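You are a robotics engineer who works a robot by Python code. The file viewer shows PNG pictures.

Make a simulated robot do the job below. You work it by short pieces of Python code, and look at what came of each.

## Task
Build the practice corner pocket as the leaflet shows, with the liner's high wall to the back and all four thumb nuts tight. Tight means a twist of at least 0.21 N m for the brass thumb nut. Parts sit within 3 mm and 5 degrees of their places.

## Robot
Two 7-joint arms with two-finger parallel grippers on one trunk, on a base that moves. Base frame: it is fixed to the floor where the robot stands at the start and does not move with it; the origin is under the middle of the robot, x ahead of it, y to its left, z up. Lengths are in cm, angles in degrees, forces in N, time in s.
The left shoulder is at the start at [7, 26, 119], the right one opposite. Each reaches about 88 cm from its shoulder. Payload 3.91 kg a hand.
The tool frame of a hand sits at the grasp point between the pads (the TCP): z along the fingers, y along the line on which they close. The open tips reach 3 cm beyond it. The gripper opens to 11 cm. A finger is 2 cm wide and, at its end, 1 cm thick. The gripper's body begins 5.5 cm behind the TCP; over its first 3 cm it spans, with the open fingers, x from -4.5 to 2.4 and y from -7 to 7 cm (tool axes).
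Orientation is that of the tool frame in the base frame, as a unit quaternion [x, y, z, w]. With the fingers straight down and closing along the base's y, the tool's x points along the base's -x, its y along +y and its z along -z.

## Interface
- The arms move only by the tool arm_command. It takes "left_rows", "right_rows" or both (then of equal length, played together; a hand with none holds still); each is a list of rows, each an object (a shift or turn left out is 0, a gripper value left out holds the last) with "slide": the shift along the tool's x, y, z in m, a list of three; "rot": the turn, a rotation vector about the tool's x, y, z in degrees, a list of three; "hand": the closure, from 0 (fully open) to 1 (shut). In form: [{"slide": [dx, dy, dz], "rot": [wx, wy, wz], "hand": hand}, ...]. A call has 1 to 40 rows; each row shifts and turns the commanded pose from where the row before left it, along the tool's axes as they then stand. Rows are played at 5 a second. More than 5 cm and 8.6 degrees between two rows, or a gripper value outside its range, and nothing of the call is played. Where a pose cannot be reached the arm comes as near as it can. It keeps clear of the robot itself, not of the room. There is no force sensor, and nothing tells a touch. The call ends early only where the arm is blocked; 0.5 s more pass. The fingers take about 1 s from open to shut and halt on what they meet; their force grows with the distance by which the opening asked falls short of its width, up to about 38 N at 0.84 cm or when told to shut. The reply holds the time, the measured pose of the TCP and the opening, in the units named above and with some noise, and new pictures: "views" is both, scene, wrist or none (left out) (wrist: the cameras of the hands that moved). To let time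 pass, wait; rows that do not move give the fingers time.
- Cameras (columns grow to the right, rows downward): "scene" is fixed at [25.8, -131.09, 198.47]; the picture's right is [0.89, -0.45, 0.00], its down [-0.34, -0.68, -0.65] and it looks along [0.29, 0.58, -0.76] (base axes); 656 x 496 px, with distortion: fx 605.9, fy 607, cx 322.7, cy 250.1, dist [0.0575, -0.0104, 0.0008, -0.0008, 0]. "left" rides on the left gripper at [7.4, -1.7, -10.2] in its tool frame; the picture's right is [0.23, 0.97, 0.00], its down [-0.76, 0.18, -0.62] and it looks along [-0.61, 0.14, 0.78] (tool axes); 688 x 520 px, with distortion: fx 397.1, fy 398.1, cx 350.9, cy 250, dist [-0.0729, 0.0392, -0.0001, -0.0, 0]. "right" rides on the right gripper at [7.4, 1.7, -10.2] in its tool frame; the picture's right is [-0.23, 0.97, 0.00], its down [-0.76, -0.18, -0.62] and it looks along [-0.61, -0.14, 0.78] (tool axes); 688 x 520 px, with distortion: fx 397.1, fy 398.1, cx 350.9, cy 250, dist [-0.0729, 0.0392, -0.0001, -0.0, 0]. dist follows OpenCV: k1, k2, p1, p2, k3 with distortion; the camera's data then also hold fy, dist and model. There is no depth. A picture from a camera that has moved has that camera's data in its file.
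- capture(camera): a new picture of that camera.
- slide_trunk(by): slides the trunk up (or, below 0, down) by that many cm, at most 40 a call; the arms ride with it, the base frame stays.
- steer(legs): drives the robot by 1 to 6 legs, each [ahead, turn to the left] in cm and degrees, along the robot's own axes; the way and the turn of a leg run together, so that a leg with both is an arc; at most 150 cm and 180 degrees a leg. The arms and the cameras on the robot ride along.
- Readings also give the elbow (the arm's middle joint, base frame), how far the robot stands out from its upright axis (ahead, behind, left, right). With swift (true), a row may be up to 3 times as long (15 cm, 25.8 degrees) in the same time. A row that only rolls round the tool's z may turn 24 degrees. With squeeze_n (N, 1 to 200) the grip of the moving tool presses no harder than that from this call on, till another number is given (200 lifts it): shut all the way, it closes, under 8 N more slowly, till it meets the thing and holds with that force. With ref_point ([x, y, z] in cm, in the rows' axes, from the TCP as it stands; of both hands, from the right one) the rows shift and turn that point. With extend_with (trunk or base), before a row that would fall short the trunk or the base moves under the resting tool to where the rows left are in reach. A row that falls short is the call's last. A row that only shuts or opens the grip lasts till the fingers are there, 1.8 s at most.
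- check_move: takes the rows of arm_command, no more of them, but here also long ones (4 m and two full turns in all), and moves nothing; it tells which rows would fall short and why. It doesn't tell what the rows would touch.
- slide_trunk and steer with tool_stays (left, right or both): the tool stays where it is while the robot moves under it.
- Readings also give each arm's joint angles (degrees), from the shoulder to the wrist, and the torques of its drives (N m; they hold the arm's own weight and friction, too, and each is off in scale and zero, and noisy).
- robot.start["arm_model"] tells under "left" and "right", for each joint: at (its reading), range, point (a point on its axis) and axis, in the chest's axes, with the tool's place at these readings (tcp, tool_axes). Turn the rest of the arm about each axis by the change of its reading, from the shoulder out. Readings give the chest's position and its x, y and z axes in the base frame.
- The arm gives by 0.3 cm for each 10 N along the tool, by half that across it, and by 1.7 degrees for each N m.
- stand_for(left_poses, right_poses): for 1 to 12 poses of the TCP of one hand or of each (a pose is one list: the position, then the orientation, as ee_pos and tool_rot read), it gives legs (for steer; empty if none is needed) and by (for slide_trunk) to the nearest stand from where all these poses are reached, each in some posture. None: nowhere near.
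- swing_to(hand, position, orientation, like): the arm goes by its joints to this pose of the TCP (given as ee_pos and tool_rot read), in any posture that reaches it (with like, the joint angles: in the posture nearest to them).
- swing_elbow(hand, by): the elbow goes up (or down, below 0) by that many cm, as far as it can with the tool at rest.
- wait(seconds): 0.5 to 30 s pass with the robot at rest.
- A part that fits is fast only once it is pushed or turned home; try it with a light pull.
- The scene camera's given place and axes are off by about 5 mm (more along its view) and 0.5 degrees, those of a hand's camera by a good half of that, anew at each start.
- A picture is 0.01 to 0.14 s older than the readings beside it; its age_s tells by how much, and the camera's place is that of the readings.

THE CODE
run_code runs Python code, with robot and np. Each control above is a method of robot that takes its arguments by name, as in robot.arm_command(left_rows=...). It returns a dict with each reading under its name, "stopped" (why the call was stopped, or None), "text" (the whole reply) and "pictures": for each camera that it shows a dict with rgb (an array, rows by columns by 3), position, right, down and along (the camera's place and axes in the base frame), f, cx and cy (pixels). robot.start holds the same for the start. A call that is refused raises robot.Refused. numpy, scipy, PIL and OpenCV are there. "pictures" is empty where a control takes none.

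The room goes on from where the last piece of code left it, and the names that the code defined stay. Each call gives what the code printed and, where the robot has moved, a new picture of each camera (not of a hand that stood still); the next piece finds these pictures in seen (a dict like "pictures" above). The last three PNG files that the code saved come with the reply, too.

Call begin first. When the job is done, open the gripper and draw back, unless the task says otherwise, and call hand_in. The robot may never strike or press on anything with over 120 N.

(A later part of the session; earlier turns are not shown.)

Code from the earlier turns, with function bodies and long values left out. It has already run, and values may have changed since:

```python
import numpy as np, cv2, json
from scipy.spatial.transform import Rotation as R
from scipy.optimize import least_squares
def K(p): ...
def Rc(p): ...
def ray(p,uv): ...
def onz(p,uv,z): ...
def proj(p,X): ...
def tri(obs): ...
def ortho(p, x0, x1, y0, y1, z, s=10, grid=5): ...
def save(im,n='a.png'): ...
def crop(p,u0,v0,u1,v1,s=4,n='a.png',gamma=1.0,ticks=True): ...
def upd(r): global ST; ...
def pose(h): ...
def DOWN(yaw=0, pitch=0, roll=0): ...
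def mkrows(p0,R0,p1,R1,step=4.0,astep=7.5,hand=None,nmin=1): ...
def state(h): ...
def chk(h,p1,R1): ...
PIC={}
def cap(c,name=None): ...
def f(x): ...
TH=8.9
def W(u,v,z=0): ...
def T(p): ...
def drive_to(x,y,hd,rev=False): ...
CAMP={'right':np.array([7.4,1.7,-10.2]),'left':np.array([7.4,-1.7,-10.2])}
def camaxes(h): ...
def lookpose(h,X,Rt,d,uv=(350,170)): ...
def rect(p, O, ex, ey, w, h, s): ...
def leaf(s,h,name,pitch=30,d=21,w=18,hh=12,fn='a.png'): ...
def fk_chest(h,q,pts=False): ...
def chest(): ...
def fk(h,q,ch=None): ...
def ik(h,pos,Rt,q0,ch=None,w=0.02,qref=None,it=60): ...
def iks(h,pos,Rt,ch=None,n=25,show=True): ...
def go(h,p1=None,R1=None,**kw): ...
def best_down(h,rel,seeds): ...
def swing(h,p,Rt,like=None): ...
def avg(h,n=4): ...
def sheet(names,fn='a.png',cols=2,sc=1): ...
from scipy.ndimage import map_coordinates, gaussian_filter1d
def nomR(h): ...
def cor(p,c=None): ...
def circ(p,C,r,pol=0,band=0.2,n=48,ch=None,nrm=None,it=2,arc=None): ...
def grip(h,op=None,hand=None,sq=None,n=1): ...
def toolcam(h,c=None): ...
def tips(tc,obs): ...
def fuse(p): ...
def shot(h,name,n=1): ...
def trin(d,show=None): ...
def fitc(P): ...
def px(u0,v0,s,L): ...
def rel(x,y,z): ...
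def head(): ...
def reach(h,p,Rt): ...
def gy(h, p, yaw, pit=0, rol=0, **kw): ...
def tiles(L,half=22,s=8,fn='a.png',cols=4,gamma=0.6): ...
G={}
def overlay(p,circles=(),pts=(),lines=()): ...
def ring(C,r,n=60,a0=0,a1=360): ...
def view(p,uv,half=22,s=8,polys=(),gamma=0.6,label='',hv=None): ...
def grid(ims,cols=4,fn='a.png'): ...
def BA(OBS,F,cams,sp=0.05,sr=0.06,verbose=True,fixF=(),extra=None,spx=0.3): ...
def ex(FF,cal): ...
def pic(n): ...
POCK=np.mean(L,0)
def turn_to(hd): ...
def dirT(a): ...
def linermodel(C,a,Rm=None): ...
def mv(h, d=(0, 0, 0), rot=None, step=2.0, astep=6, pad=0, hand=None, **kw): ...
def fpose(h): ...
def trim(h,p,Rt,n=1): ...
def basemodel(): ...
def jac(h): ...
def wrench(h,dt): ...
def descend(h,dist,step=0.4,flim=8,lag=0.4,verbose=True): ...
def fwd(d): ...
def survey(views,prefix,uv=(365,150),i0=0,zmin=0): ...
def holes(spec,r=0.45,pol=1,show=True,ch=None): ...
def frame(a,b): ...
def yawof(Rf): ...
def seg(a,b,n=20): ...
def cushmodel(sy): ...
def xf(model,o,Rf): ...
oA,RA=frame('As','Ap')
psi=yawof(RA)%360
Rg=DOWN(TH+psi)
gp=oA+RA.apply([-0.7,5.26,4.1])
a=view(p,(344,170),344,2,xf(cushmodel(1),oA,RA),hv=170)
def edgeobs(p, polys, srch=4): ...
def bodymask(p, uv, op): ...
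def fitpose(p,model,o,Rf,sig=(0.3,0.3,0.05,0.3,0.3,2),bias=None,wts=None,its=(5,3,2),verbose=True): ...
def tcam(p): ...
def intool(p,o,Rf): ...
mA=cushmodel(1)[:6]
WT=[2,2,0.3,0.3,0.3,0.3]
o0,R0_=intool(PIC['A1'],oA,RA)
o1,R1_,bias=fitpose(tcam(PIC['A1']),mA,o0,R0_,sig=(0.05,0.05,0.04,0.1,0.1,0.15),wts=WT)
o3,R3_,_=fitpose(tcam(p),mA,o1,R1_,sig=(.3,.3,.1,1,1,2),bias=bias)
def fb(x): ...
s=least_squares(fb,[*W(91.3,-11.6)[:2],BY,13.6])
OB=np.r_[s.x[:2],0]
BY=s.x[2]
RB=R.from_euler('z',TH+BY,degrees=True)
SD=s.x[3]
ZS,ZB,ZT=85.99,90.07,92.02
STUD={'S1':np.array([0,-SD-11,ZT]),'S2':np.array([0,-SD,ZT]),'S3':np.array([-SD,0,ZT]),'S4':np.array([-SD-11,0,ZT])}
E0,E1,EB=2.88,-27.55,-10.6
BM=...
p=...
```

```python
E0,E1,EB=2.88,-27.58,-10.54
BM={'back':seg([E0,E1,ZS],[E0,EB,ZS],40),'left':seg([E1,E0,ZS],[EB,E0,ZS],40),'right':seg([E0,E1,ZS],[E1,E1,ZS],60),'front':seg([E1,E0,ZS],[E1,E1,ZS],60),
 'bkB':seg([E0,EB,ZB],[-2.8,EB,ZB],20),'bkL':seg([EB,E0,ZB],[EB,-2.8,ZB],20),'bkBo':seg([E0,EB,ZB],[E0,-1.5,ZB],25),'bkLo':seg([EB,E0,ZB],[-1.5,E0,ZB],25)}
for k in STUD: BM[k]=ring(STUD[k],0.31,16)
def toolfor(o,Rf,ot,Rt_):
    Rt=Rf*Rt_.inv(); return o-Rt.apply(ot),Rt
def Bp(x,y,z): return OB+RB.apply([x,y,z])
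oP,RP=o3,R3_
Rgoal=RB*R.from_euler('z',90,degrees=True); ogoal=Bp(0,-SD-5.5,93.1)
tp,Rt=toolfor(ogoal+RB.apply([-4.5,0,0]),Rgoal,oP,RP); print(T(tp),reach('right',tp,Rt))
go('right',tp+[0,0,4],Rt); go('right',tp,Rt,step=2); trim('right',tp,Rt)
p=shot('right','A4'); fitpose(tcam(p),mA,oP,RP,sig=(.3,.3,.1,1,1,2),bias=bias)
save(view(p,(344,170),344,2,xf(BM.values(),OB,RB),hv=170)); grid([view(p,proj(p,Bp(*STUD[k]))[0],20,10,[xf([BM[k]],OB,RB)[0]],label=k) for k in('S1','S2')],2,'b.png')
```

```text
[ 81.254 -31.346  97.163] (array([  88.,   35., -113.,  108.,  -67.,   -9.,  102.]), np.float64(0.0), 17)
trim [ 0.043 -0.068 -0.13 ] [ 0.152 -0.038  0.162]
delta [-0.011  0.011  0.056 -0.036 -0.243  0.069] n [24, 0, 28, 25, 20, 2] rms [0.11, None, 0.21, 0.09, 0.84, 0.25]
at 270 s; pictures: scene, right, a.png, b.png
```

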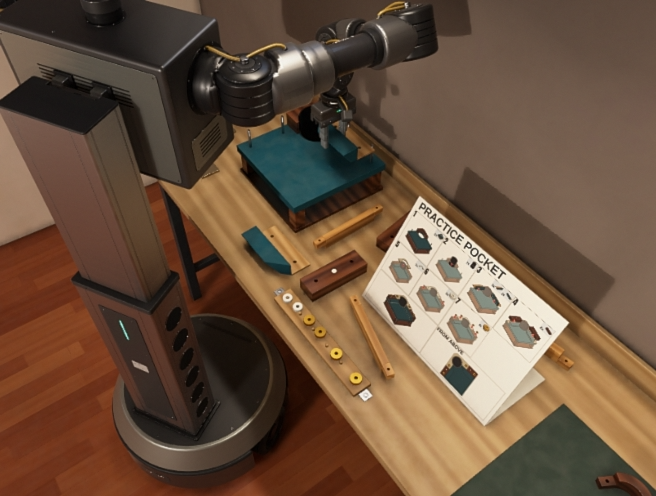

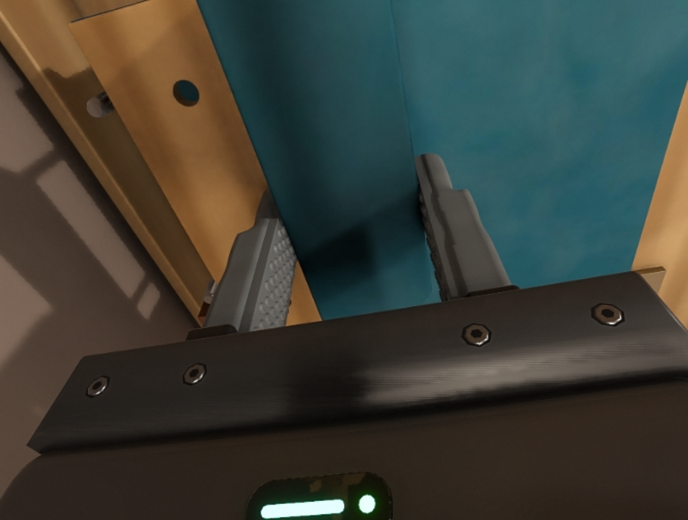

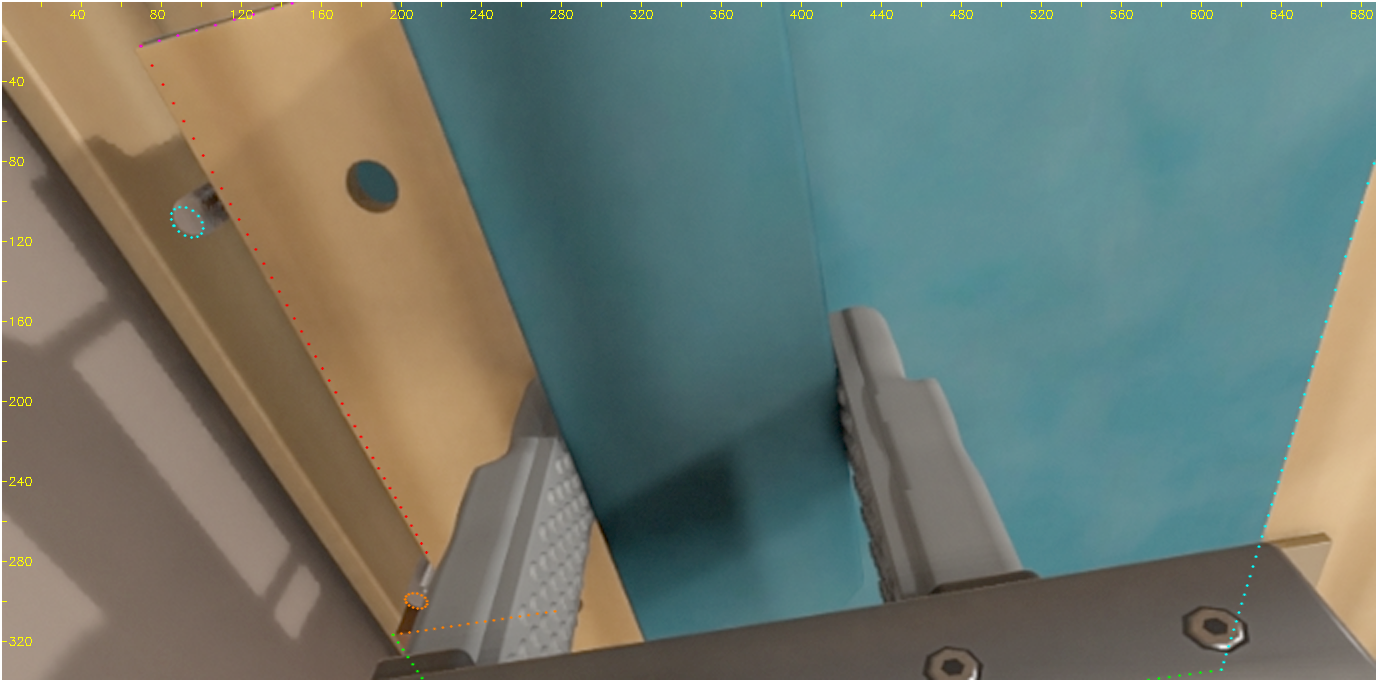

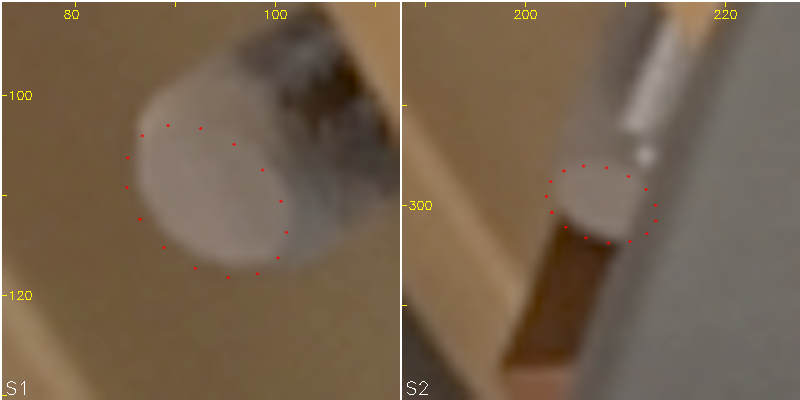

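```python
def align_err(p,obs,holes_t):
    # obs: {stud: pixel}; holes_t: matching hole centres in the tool frame. gives shift and turn (base axes)
    S=np.array([onz(p,uv,ZT) for uv in obs.values()]); H=np.array([p['tp']+p['tR'].apply(x) for x in holes_t])
    a=lambda P:np.arctan2(*(P[1]-P[0])[1::-1]); da=(a(S)-a(H)+np.pi)%(2*np.pi)-np.pi if len(S)>1 else 0
    rot=R.from_euler('z',da); d=S.mean(0)-(p['tp']+rot.apply(H.mean(0)-p['tp'])); d[2]=0
    print('stud meas - model',[T(s-Bp(*STUD[k]))[:2] for s,k in zip(S,obs)],'hole z',H[:,2],'shift',T(d),'turn %.2f'%np.degrees(da))
    return d,rot
HT=[oP+RP.apply([-5.5,0,0]),oP+RP.apply([5.5,0,0])]
d,rot=align_err(p,{'S1':(93.9,109.3),'S2':(208.0,299.6)},HT)
mv('right',d,rot,step=1.5,pad=1); p=shot('right','A5')
def through(p,ht,k,s=12,half=25):
    H=p['tp']+p['tR'].apply(ht); print('hole - stud (readings)',T(H-Bp(*STUD[k])))
    under=np.r_[H[:2],ZT]
    return view(p,proj(p,H)[0],half,s,[ring(H,0.45,30),ring(under,0.31,30),ring(Bp(*STUD[k]),0.31,12)],label=k)
save(through(p,HT[0],'S1')); print(T(p['tp']+p['tR'].apply(HT[1])-Bp(*STUD['S2'])))
save(view(p,(344,170),344,2,xf(BM.values(),OB,RB),hv=170),'b.png')
```

```text
stud meas - model [array([-0.066, -0.043]), array([-0.032, -0.025])] hole z [93.015 92.984] shift [ 4.47  -0.063  0.   ] turn -0.54
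hole - stud (readings) [0.04  0.006 0.925]
[0.048 0.005 0.966]
at 272 s; pictures: scene, right, a.png, b.png
```

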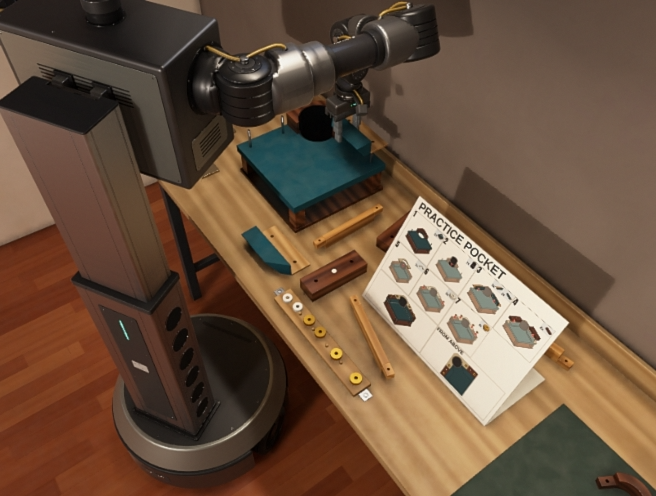

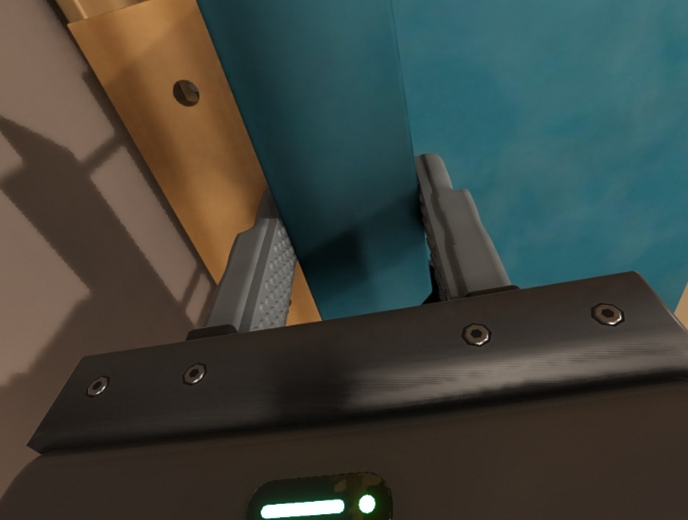

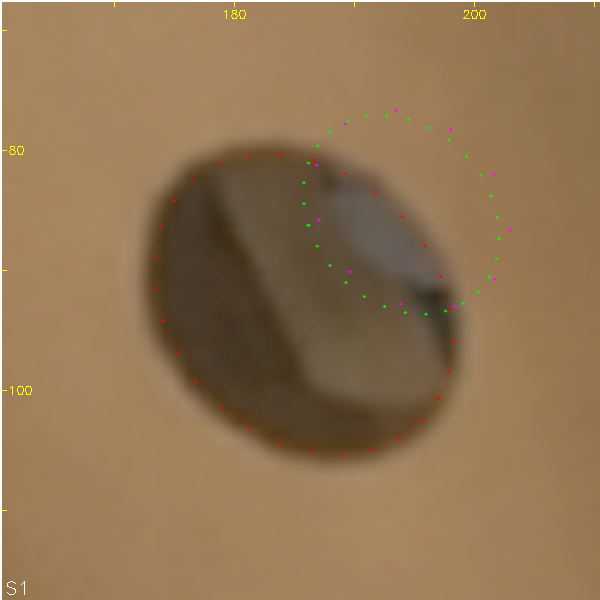

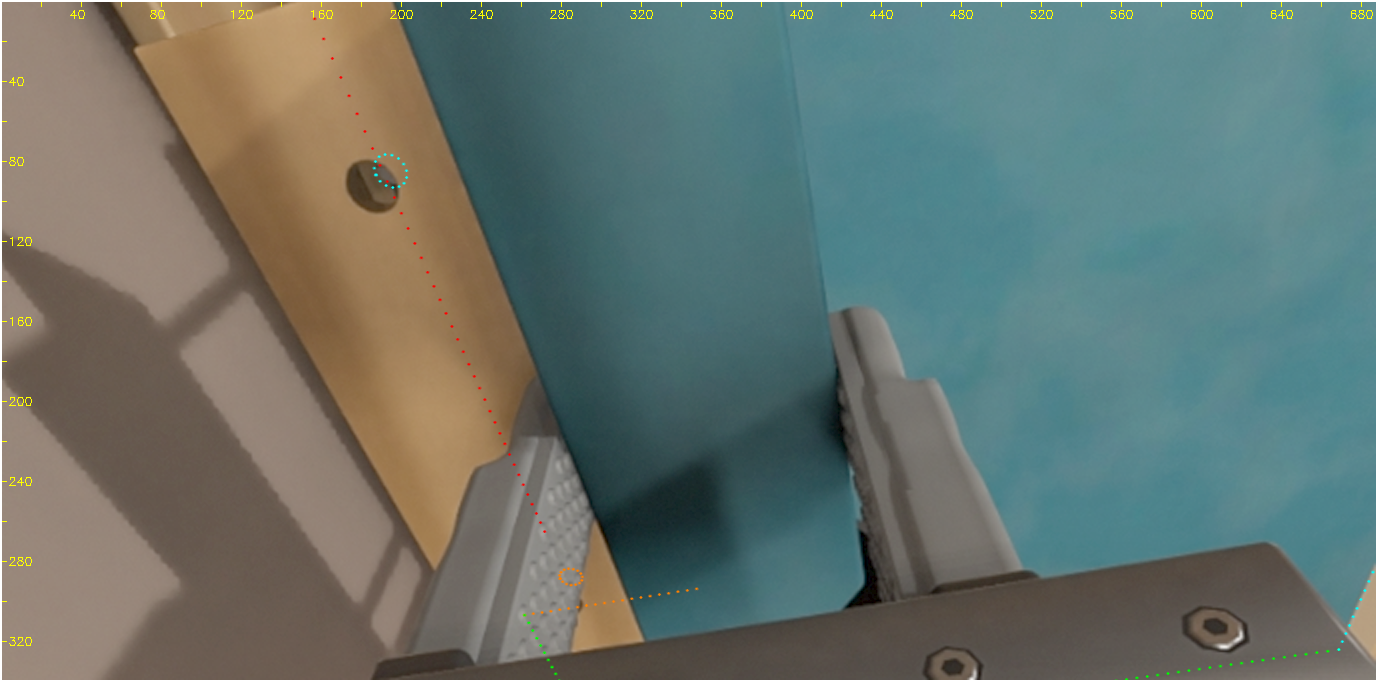

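```python
mv('right',W(-0.05,0,0)); ok=descend('right',1.5,0.25,flim=6)
p=shot('right','A6'); save(through(p,HT[0],'S1')); fitpose(tcam(p),mA[1:],oP,RP,sig=(.3,.3,.1,1,1,2),bias=bias[1:]);
```

```text
z 96.78 lag 0.03 uv [ 85.892 -31.538] F [0. 0. 0.]
  z 96.62 lag 0.12 uv [ 85.748 -31.444] F [-0.4  2.9 -1.7]
  z 96.20 lag -0.06 uv [ 85.674 -31.437] F [ 2.6  3.7 -2.3]
  z 96.07 lag 0.06 uv [ 85.73  -31.442] F [ 1.6  2.  -1.3]
  z 95.87 lag 0.11 uv [ 85.603 -31.526] F [ 0.2  1.  -1.2]
  z 95.60 lag 0.10 uv [ 85.688 -31.512] F [ 0.   0.5 -0.7]
hole - stud (readings) [-0.045 -0.083 -0.477]
delta [-0.052  0.025  0.08   0.09  -0.538  0.129] n [0, 26, 25, 17, 2] rms [None, 0.38, 0.14, 0.21, 0.04]
at 277 s; pictures: scene, right, a.png
```

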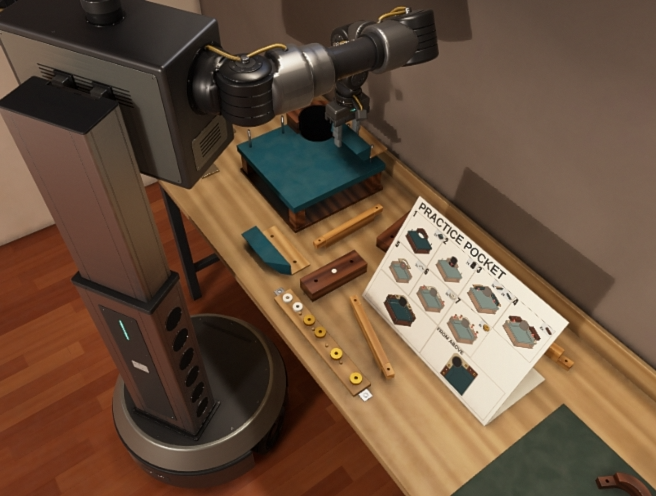

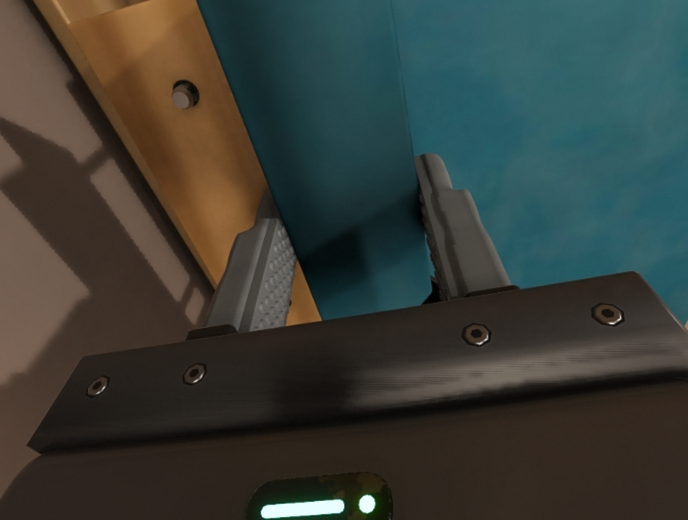

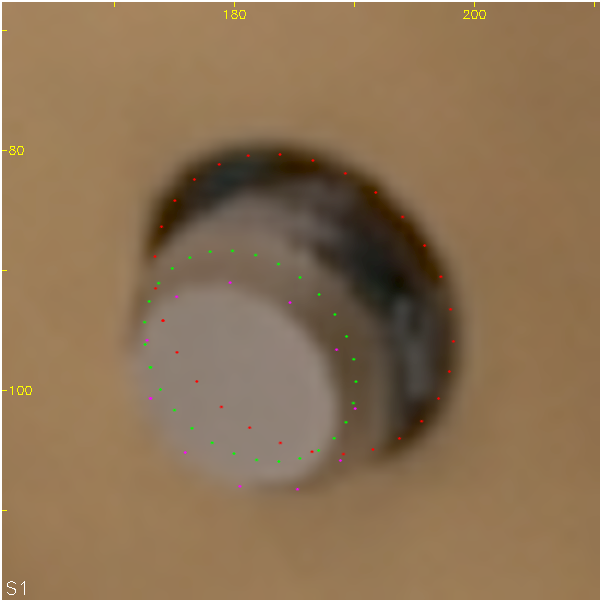

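```python
mv('right',W(0.02,0.05,0)); ok=descend('right',4.5,0.65,flim=7)
if ok: ok=descend('right',0.6,0.15,flim=5)
p=shot('right','A7'); print([T(p['tp']+p['tR'].apply(x)) for x in HT]); fitpose(tcam(p),mA[1:],oP,RP,sig=(.3,.3,.1,1,1,2),bias=bias[1:]);
```

```text
z 94.90 lag -0.06 uv [ 85.702 -31.369] F [0. 0. 0.]
  z 94.58 lag 0.26 uv [ 85.677 -31.399] F [-0.4 -0.5  6.6]
  z 94.33 lag 0.66 uv [ 85.587 -31.495] F [-1.1 -3.3 13.5]
  contact
[array([ 90.769, -36.293,  90.162]), array([ 91.029, -25.301,  90.491])]
delta [ 0.036 -0.009  0.2   -0.683 -3.339  0.63 ] n [0, 26, 26, 15, 1] rms [None, 1.08, 0.28, 1.01, 0.02]
at 279 s; pictures: scene, right
```

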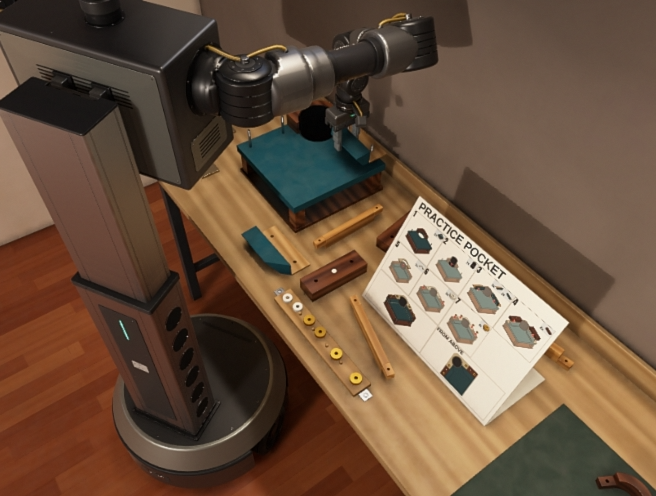

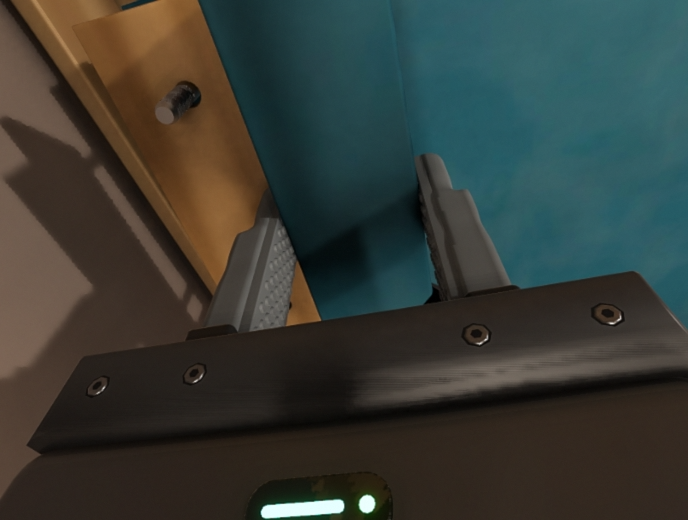

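```python
mv('right',[0,0,1.2],step=0.6); p=shot('right','A8'); o4,R4,_=fitpose(tcam(p),mA[2:],oP,RP,sig=(.05,.3,.1,1,3,2),bias=bias[2:],its=(8,5,3,2)); print([T(p['tp']+p['tR'].apply(x)) for x in HT]); state('right'); state('left')
save(view(tcam(p),(344,170),344,2,xf(mA,o4,R4),hv=170))
for X,yaw,pit,d in[((89,-22,90),-45,25,32),((89,-22,90),-60,25,30),((89,-22,90),-80,25,30)]:
    Rt=DOWN(TH+yaw,pit); pp=lookpose('left',W(*X),Rt,d,(340,150)); print(T(pp),reach('left',pp,Rt))
```

```text
SHORT [ 0.16  0.25 -0.67] ["right joints allow a turn about the tool's z of: [80.0, -270.0]"]
delta [ 0.142 -0.048  0.133 -1.147 -0.775  0.028] n [28, 26, 18, 1] rms [0.78, 0.3, 0.26, 0.54]
[array([ 91.005, -36.259,  90.728]), array([ 91.245, -25.262,  90.721])]
right t 280.9 pos [ 89.7  -17.66  94.83] yaw 98.03 z-axis [ 0.    -0.003 -1.   ] open 4.69 J [87.0, 34.9, -116.2, 96.9, -62.8, -5.7, 92.4] elb [91.9, -38.09, 132.44]
left t 280.9 pos [ 37.85  22.83 115.93] yaw -140.74 z-axis [-0.006  0.006 -1.   ] open 11.01 J [127.7, 57.9, -123.6, 140.5, -75.4, 11.5, -11.5] elb [16.76, 32.27, 147.79]
[ 79.348 -13.089 104.767] (array([ 85.,   2., -96.,  81., -58.,  -5.,  92.]), np.float64(0.0), 25)
[ 82.858 -12.132 103.462] (array([ 85.,  -4., -98.,  62., -58.,   9.,  67.]), np.float64(0.0), 19)
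[ 86.603 -10.626 103.462] (array([  89.,  -19., -128.,   32.,  -44.,   49.,   52.]), np.float64(0.0), 4)
at 281 s; pictures: scene, right, a.png
```

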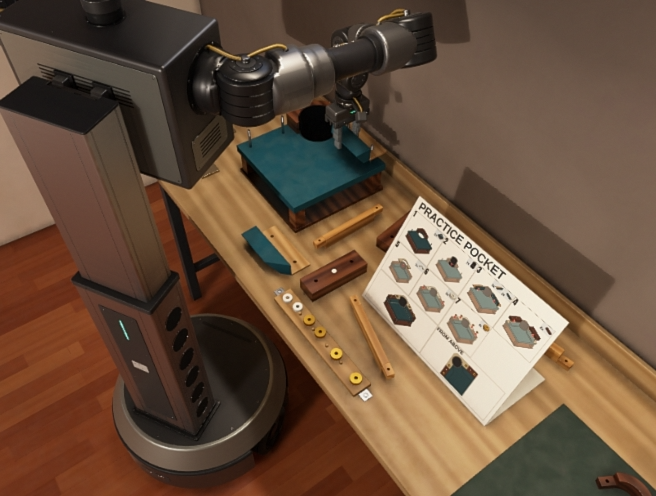

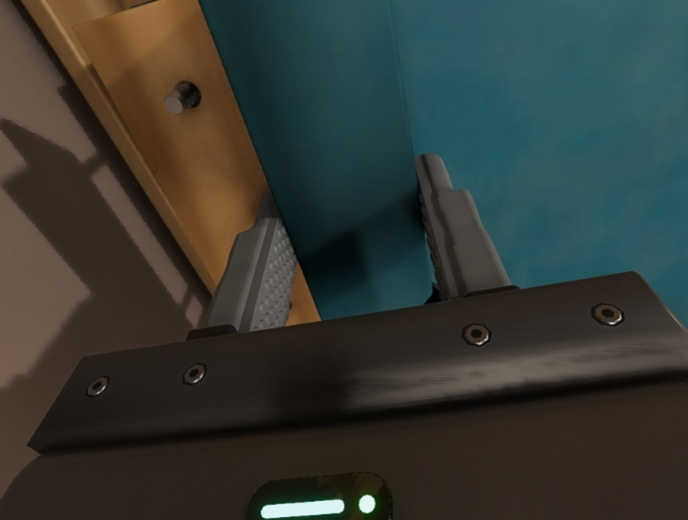

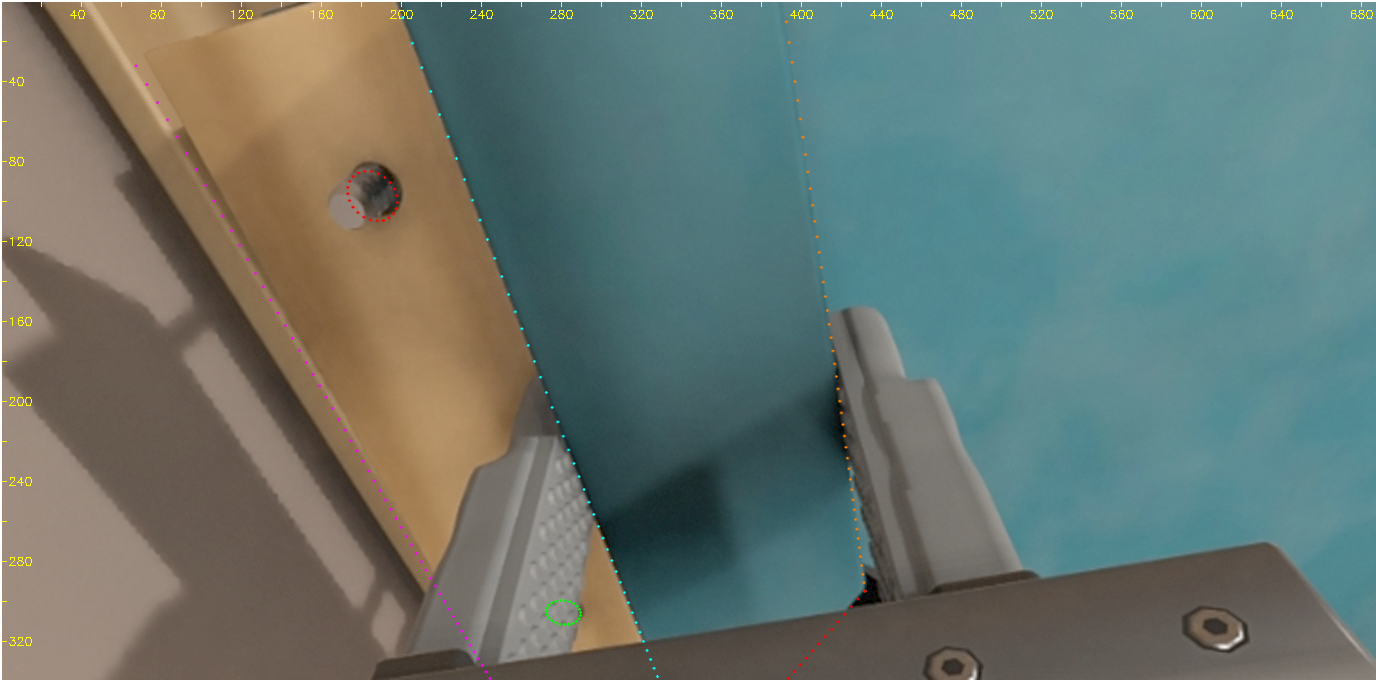

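```python
X,yaw,pit,d=((89,-22,90),-45,28,34)
Rt=DOWN(TH+yaw,pit); pp=lookpose('left',W(*X),Rt,d,(340,150)); print(T(pp),reach('left',pp,Rt))
gy('left',W(65,10,112),-100,0); gy('left',pp,yaw,pit); state('left')
p=shot('left','lA0'); crop(p,220,50,480,260,5,'a.png',gamma=0.6);
```

```text
[ 77.602 -11.54  105.284] (array([ 84.,   8., -94.,  88., -57.,  -8.,  92.]), np.float64(0.0), 27)
left t 285.0 pos [ 78.4    0.54 105.32] yaw -36.09 z-axis [ 0.381 -0.271 -0.884] open 11.01 J [88.5, 7.4, -99.7, 90.2, -52.4, -5.2, 96.0] elb [49.94, 22.36, 133.01]
at 286 s; pictures: scene, left, a.png
```

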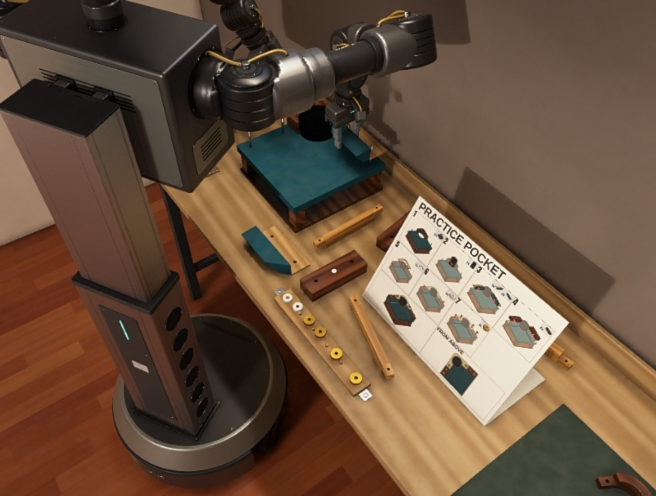

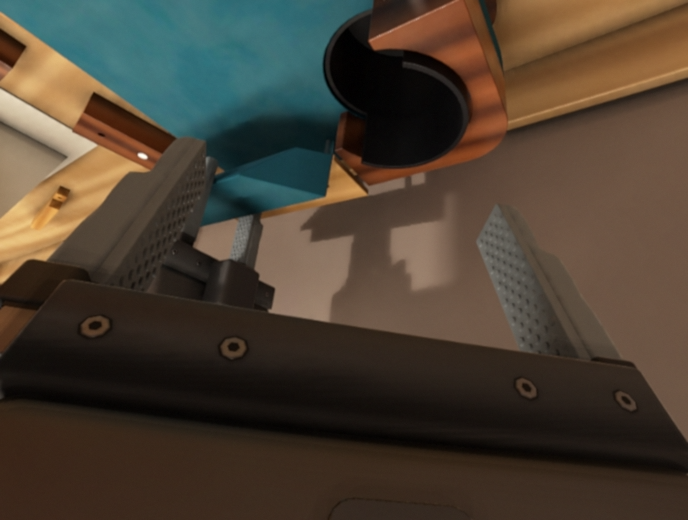

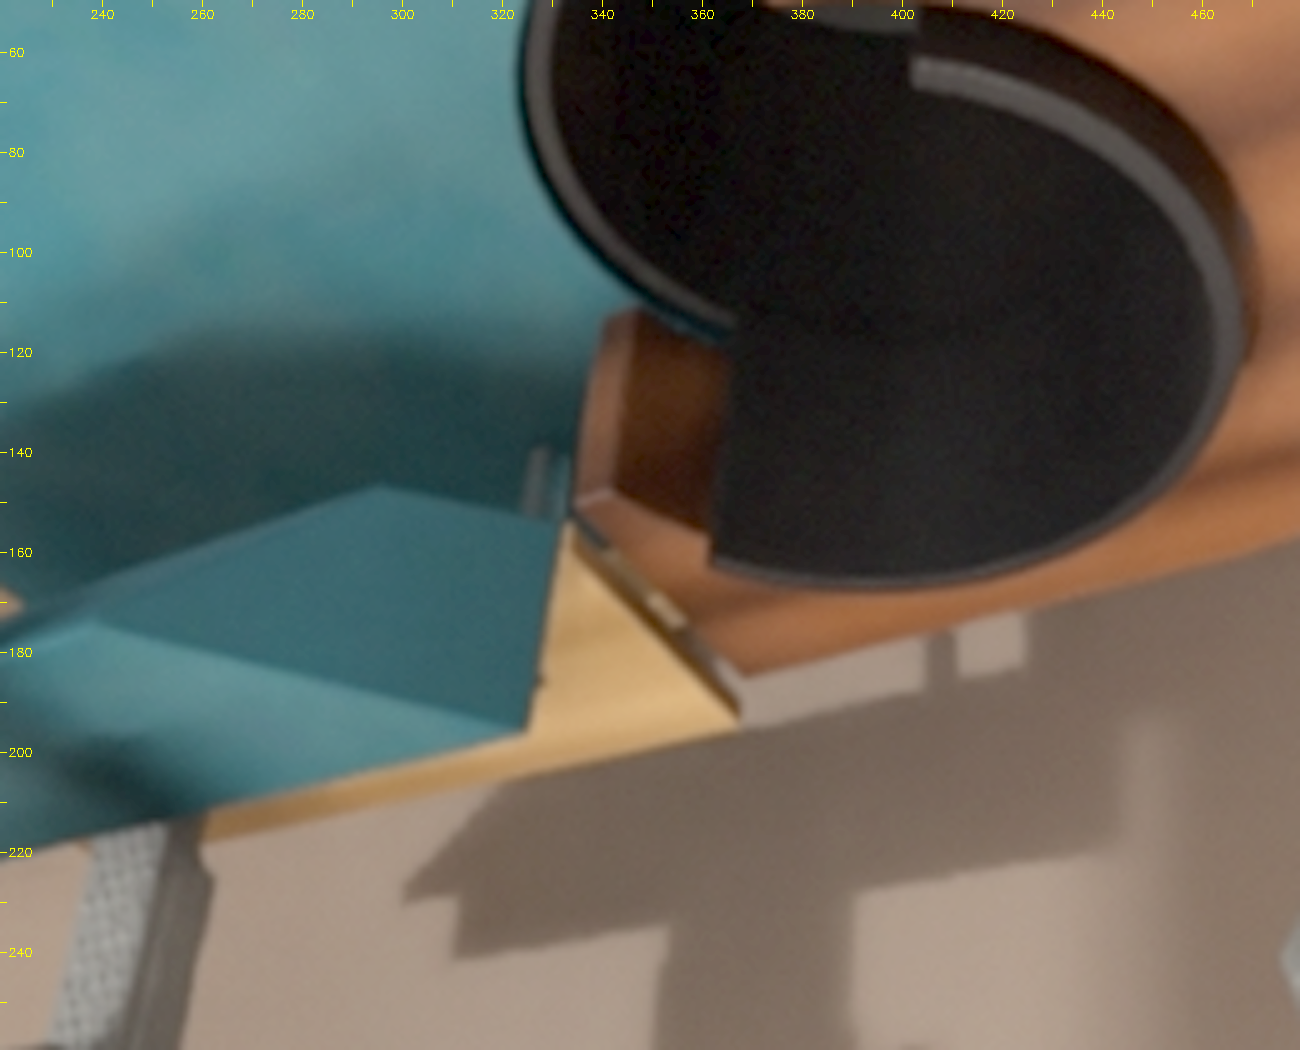

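```python
a=view(p,(330,160),60,8,[seg(Bp(0,-SD,ZS),Bp(0,-SD,ZT),13),xf([BM['bkB']],OB,RB)[0]])
X,yaw,pit,d=((90.5,-24,91),-88,12,30)
Rt=DOWN(TH+yaw,pit); pp=lookpose('left',W(*X),Rt,d,(340,190)); print(T(pp),reach('left',pp,Rt)); print(T(pp+Rt.apply(CAMP['left'])))
for X,yaw,pit,d in[((90.5,-24,91),-80,15,30),((90.5,-24,91),-75,15,28),((90.5,-24,91),-85,20,30)]:
    Rt=DOWN(TH+yaw,pit); pp=lookpose('left',W(*X),Rt,d,(340,190)); print(T(pp),reach('left',pp,Rt))
save(a)
```

```text
[ 89.179 -13.569 104.916] (array([  90.,  -23., -147.,   19.,  -16.,   69.,   78.]), np.float64(14.16), 0)
[ 87.154  -4.275 113.354]
[ 87.616 -13.151 104.349] (array([  94.,  -23., -143.,   31.,  -37.,   54.,   66.]), np.float64(6.57), 0)
[ 87.215 -14.748 102.93 ] (array([  92.,  -23., -137.,   33.,  -42.,   48.,   67.]), np.float64(7.05), 0)
[ 88.475 -11.824 103.323] (array([  89.,  -23., -147.,   23.,  -23.,   63.,   69.]), np.float64(4.54), 0)
at 286 s; pictures: a.png
```

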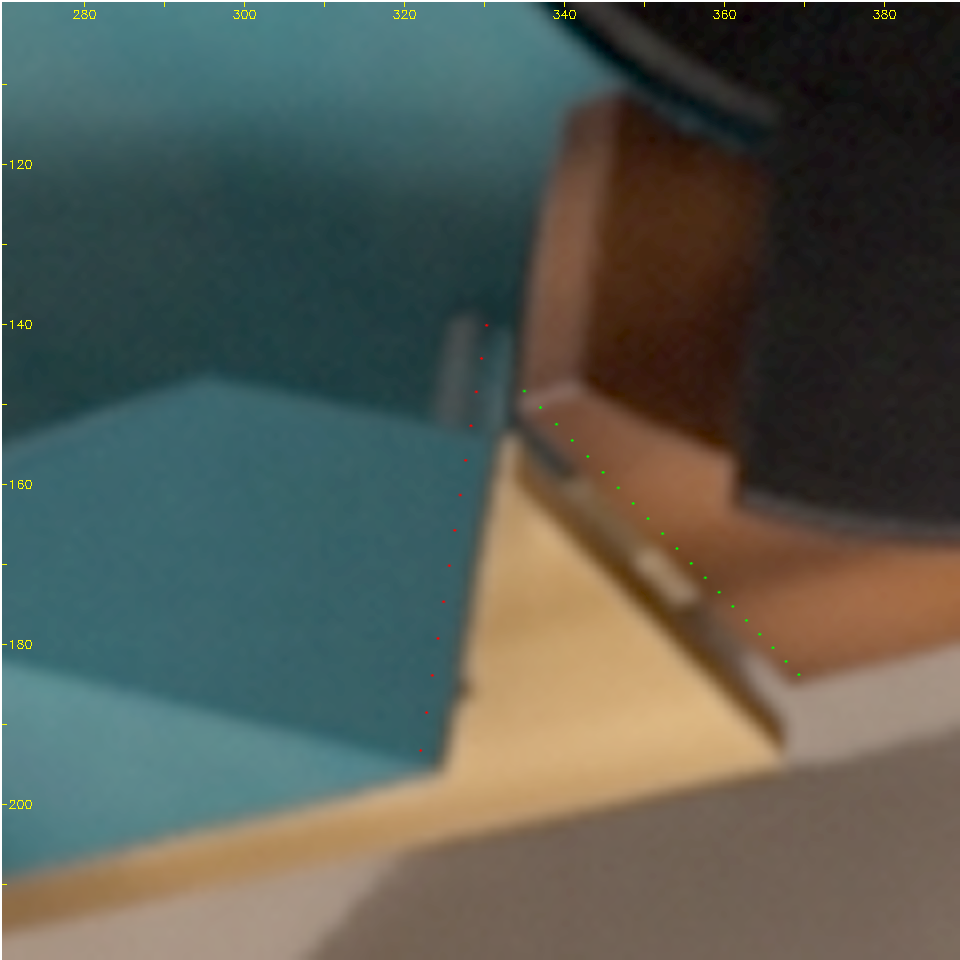

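```python
p=shot('right','A9')
mA2=mA+[seg([-8.4,-2.9,0],[-8.4,2.95,0])]
_,_,b2=fitpose(tcam(PIC['A3']),mA2,oP,RP,sig=[1e-4]*6,its=(4,))
oi,Ri=oP+RP.apply([0.036,-0.009,0.2]),RP*R.from_rotvec(np.radians([-0.68,-3.3,0.63]))
o4,R4,_=fitpose(tcam(p),mA2,oi,Ri,sig=(.3,.3,.3,2,2,2),bias=b2,its=(5,3,2))
print(RP.inv().apply(o4-oP),np.degrees((RP.inv()*R4).as_rotvec()))
def report(p,o,Rf,pts):
    Rw=p['tR']*Rf; ow=p['tp']+p['tR'].apply(o)
    print('part in base frame:',[RB.inv().apply(ow+Rw.apply(x)-OB) for x in pts],'up axis (deg)',np.degrees(RB.inv().apply(Rw.apply([0,0,1]))[:2]))
report(p,o4,R4,[[-5.5,0,0],[5.5,0,0],[8.4,2.95,-.45],[8.4,-2.9,-.45]])
save(view(tcam(p),(260,170),230,3,xf(mA2,o4,R4),hv=170))
```

```text
delta [-0.  0. -0.  0. -0. -0.] n [24, 0, 36, 26, 21, 2, 10] rms [0.6, None, 0.71, 0.25, 0.44, 1.35, 2.82]
delta [ 0.025  0.042 -0.099  0.759  1.509 -0.386] n [22, 0, 35, 25, 15, 1, 7] rms [0.98, None, 0.78, 0.09, 0.32, 0.06, 0.74]
[0.066 0.032 0.103] [ 0.081 -1.789  0.257]
part in base frame: [array([ -0.008, -24.559,  90.769]), array([  0.012, -13.562,  91.057]), array([ -2.932, -10.646,  90.679]), array([  2.918, -10.657,  90.687])] up axis (deg) [-0.082 -1.502]
at 286 s; pictures: scene, a.png
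```

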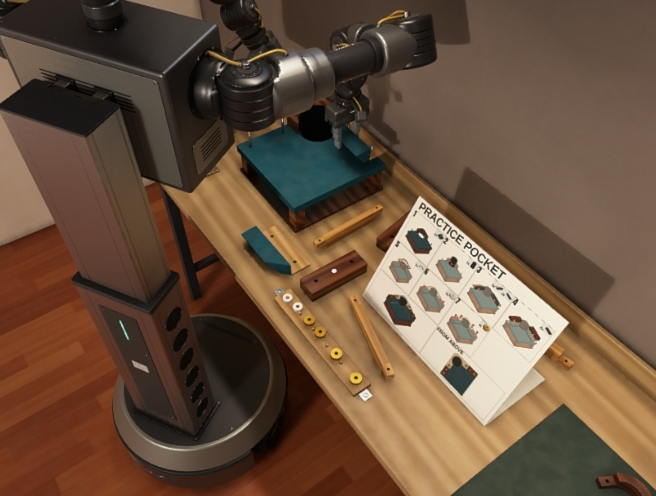

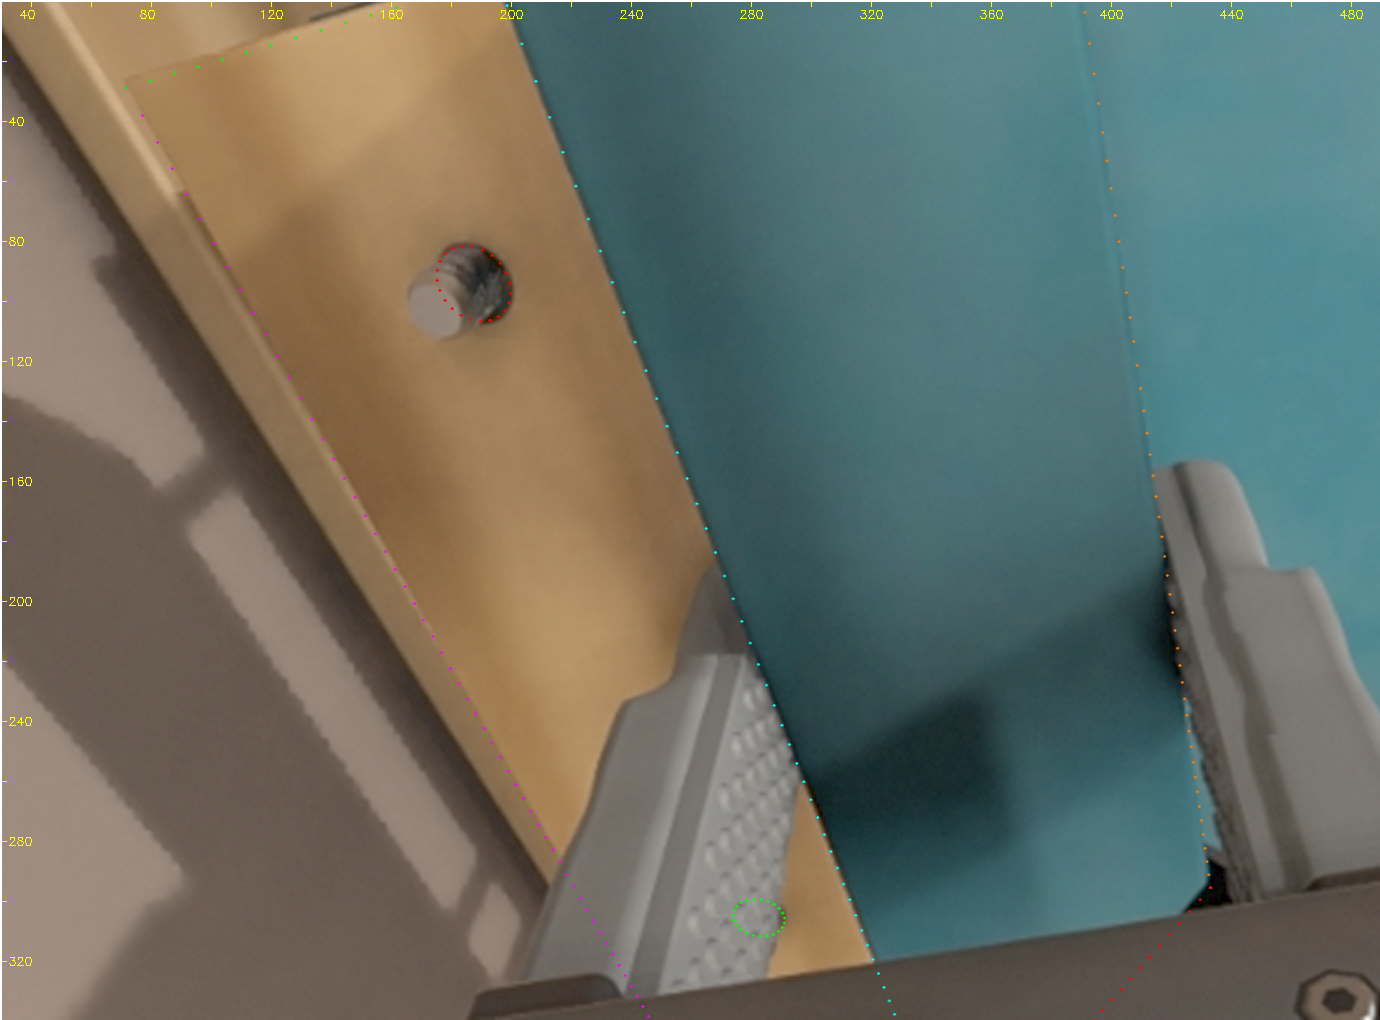

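```python
def rotabout(h,c,rot,extra=(0,0,0),**kw):
    p,_=fpose(h); d=c+rot.apply(p-c)-p+np.array(extra); return mv(h,d,rot,**kw)
oP,RP=o4,R4
c=p['tp']+p['tR'].apply(oP)
rotabout('right',c,R.from_rotvec(np.radians(-1.5)*RB.apply([1,0,0])),RB.apply([0,-0.13,0]),pad=1)
p=shot('right','A10'); report(p,oP,RP,[[-5.5,0,0],[5.5,0,0],[8.5,2.95,-.45]])
ok=descend('right',1.2,0.15,flim=4)
p=shot('right','A11'); o5,R5,_=fitpose(tcam(p),mA2,oP,RP,sig=(.3,.3,.3,2,2,2),bias=b2); report(p,o5,R5,[[-5.5,0,0],[5.5,0,0],[8.5,2.95,-.45]])
crop(shot('left','lA1'),270,100,400,220,7,'a.png',gamma=0.6);
```

```text
part in base frame: [array([ -0.079, -24.696,  90.848]), array([ -0.06 , -13.696,  90.932]), array([ -3.007, -10.688,  90.517])] up axis (deg) [ 0.231 -0.441]
  z 94.74 lag 0.01 uv [ 85.754 -31.31 ] F [0. 0. 0.]
  z 94.53 lag -0.05 uv [ 85.677 -31.42 ] F [-1.6  0.5  0.8]
  z 94.45 lag 0.02 uv [ 85.737 -31.477] F [-2.2 -0.5  1.4]
  z 94.27 lag -0.01 uv [ 85.808 -31.437] F [-2.2 -0.6  1.7]
  z 94.12 lag -0.02 uv [ 85.782 -31.348] F [-0.7  0.9  0.4]
  z 94.00 lag 0.02 uv [ 85.726 -31.451] F [-2.8 -0.5  2.3]
  z 93.86 lag 0.03 uv [ 85.735 -31.378] F [-0.6  0.5  0.3]
  z 93.68 lag -0.00 uv [ 85.804 -31.428] F [-2.1 -0.4  1.4]
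delta [ 0.008 -0.023 -0.033 -0.11  -0.355  0.125] n [23, 0, 34, 25, 17, 2, 0] rms [0.84, None, 0.39, 0.08, 0.67, 0.34, None]
part in base frame: [array([  0.027, -24.656,  89.57 ]), array([  0.029, -13.657,  89.73 ]), array([ -2.922, -10.65 ,  89.333])] up axis (deg) [ 0.163 -0.834]
at 293 s; pictures: scene, right, a.png
```

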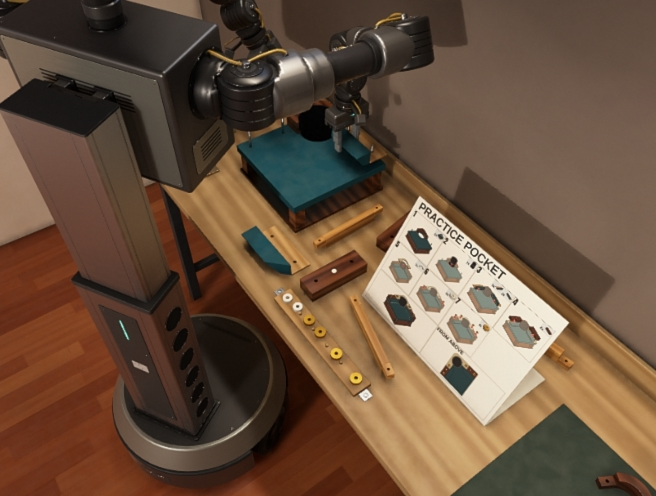

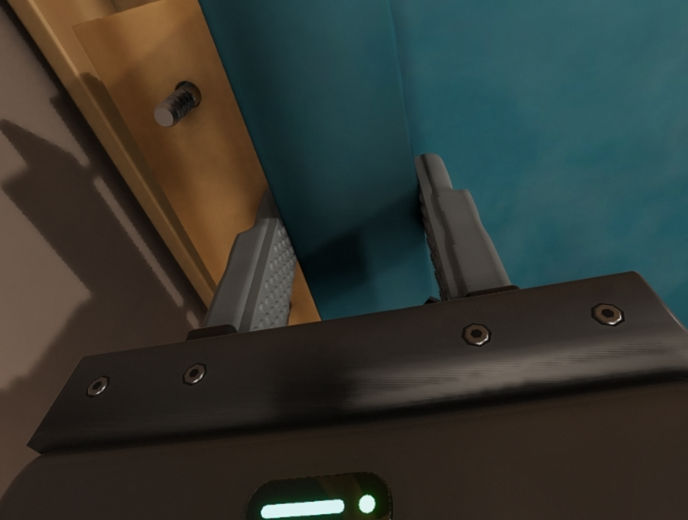

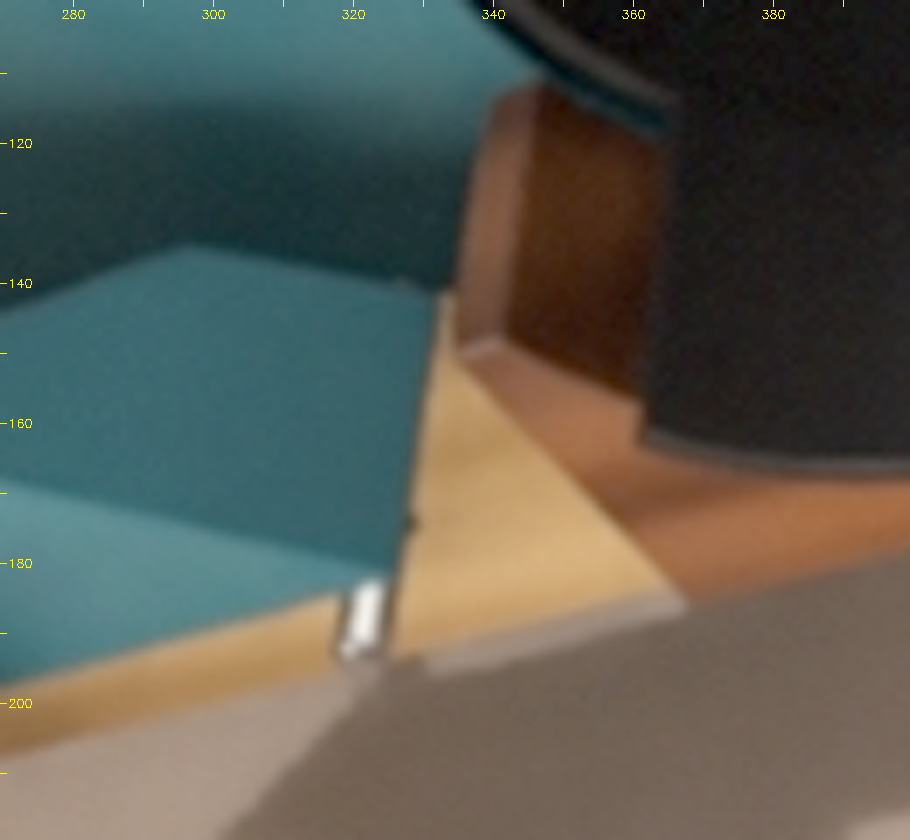

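```python
ok=descend('right',2.8,0.35,flim=5)
if ok: ok=descend('right',0.6,0.15,flim=4)
p=shot('right','A12'); o5,R5,_=fitpose(tcam(p),mA2,oP,RP,sig=(.3,.3,.3,2,2,2),bias=b2); report(p,o5,R5,[[-5.5,0,0],[5.5,0,0],[8.5,2.95,-.45]])
crop(shot('left','lA2'),200,60,400,220,5,'a.png',gamma=0.6);
```

```text
z 93.26 lag -0.07 uv [ 85.712 -31.484] F [0. 0. 0.]
  z 93.00 lag 0.01 uv [ 85.735 -31.488] F [ 1.  -0.4 -0.1]
  z 92.63 lag -0.01 uv [ 85.784 -31.505] F [ 0.8 -0.2 -0. ]
  z 92.23 lag -0.05 uv [ 85.74  -31.419] F [ 0.2 -0.9  0.2]
  z 91.90 lag -0.03 uv [ 85.888 -31.28 ] F [ 2.   0.5 -1. ]
  z 91.50 lag -0.08 uv [ 85.792 -31.391] F [ 1.3  0.6 -0.1]
  z 91.21 lag -0.02 uv [ 85.801 -31.338] F [ 0.8  0.7 -0.4]
  z 90.80 lag -0.08 uv [ 85.771 -31.433] F [ 1.6 -0.2 -1.9]
  z 90.70 lag 0.04 uv [ 85.812 -31.4  ] F [0. 0. 0.]
  z 90.65 lag 0.15 uv [ 85.689 -31.459] F [-0.9 -0.7 -0.2]
  z 90.61 lag 0.25 uv [ 85.744 -31.467] F [ 1.5 -0.7  3.9]
  z 90.61 lag 0.40 uv [ 85.72  -31.467] F [-0.7 -3.5  6.1]
  contact
delta [ 0.005 -0.002  0.007 -0.039 -0.256  0.104] n [18, 0, 35, 25, 16, 0, 3] rms [0.61, None, 0.53, 0.08, 0.24, None, 2.68]
part in base frame: [array([ -0.062, -24.702,  86.582]), array([ -0.064, -13.703,  86.693]), array([ -3.015, -10.699,  86.274])] up axis (deg) [ 0.011 -0.576]
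at 300 s; pictures: scene, right, a.png
```

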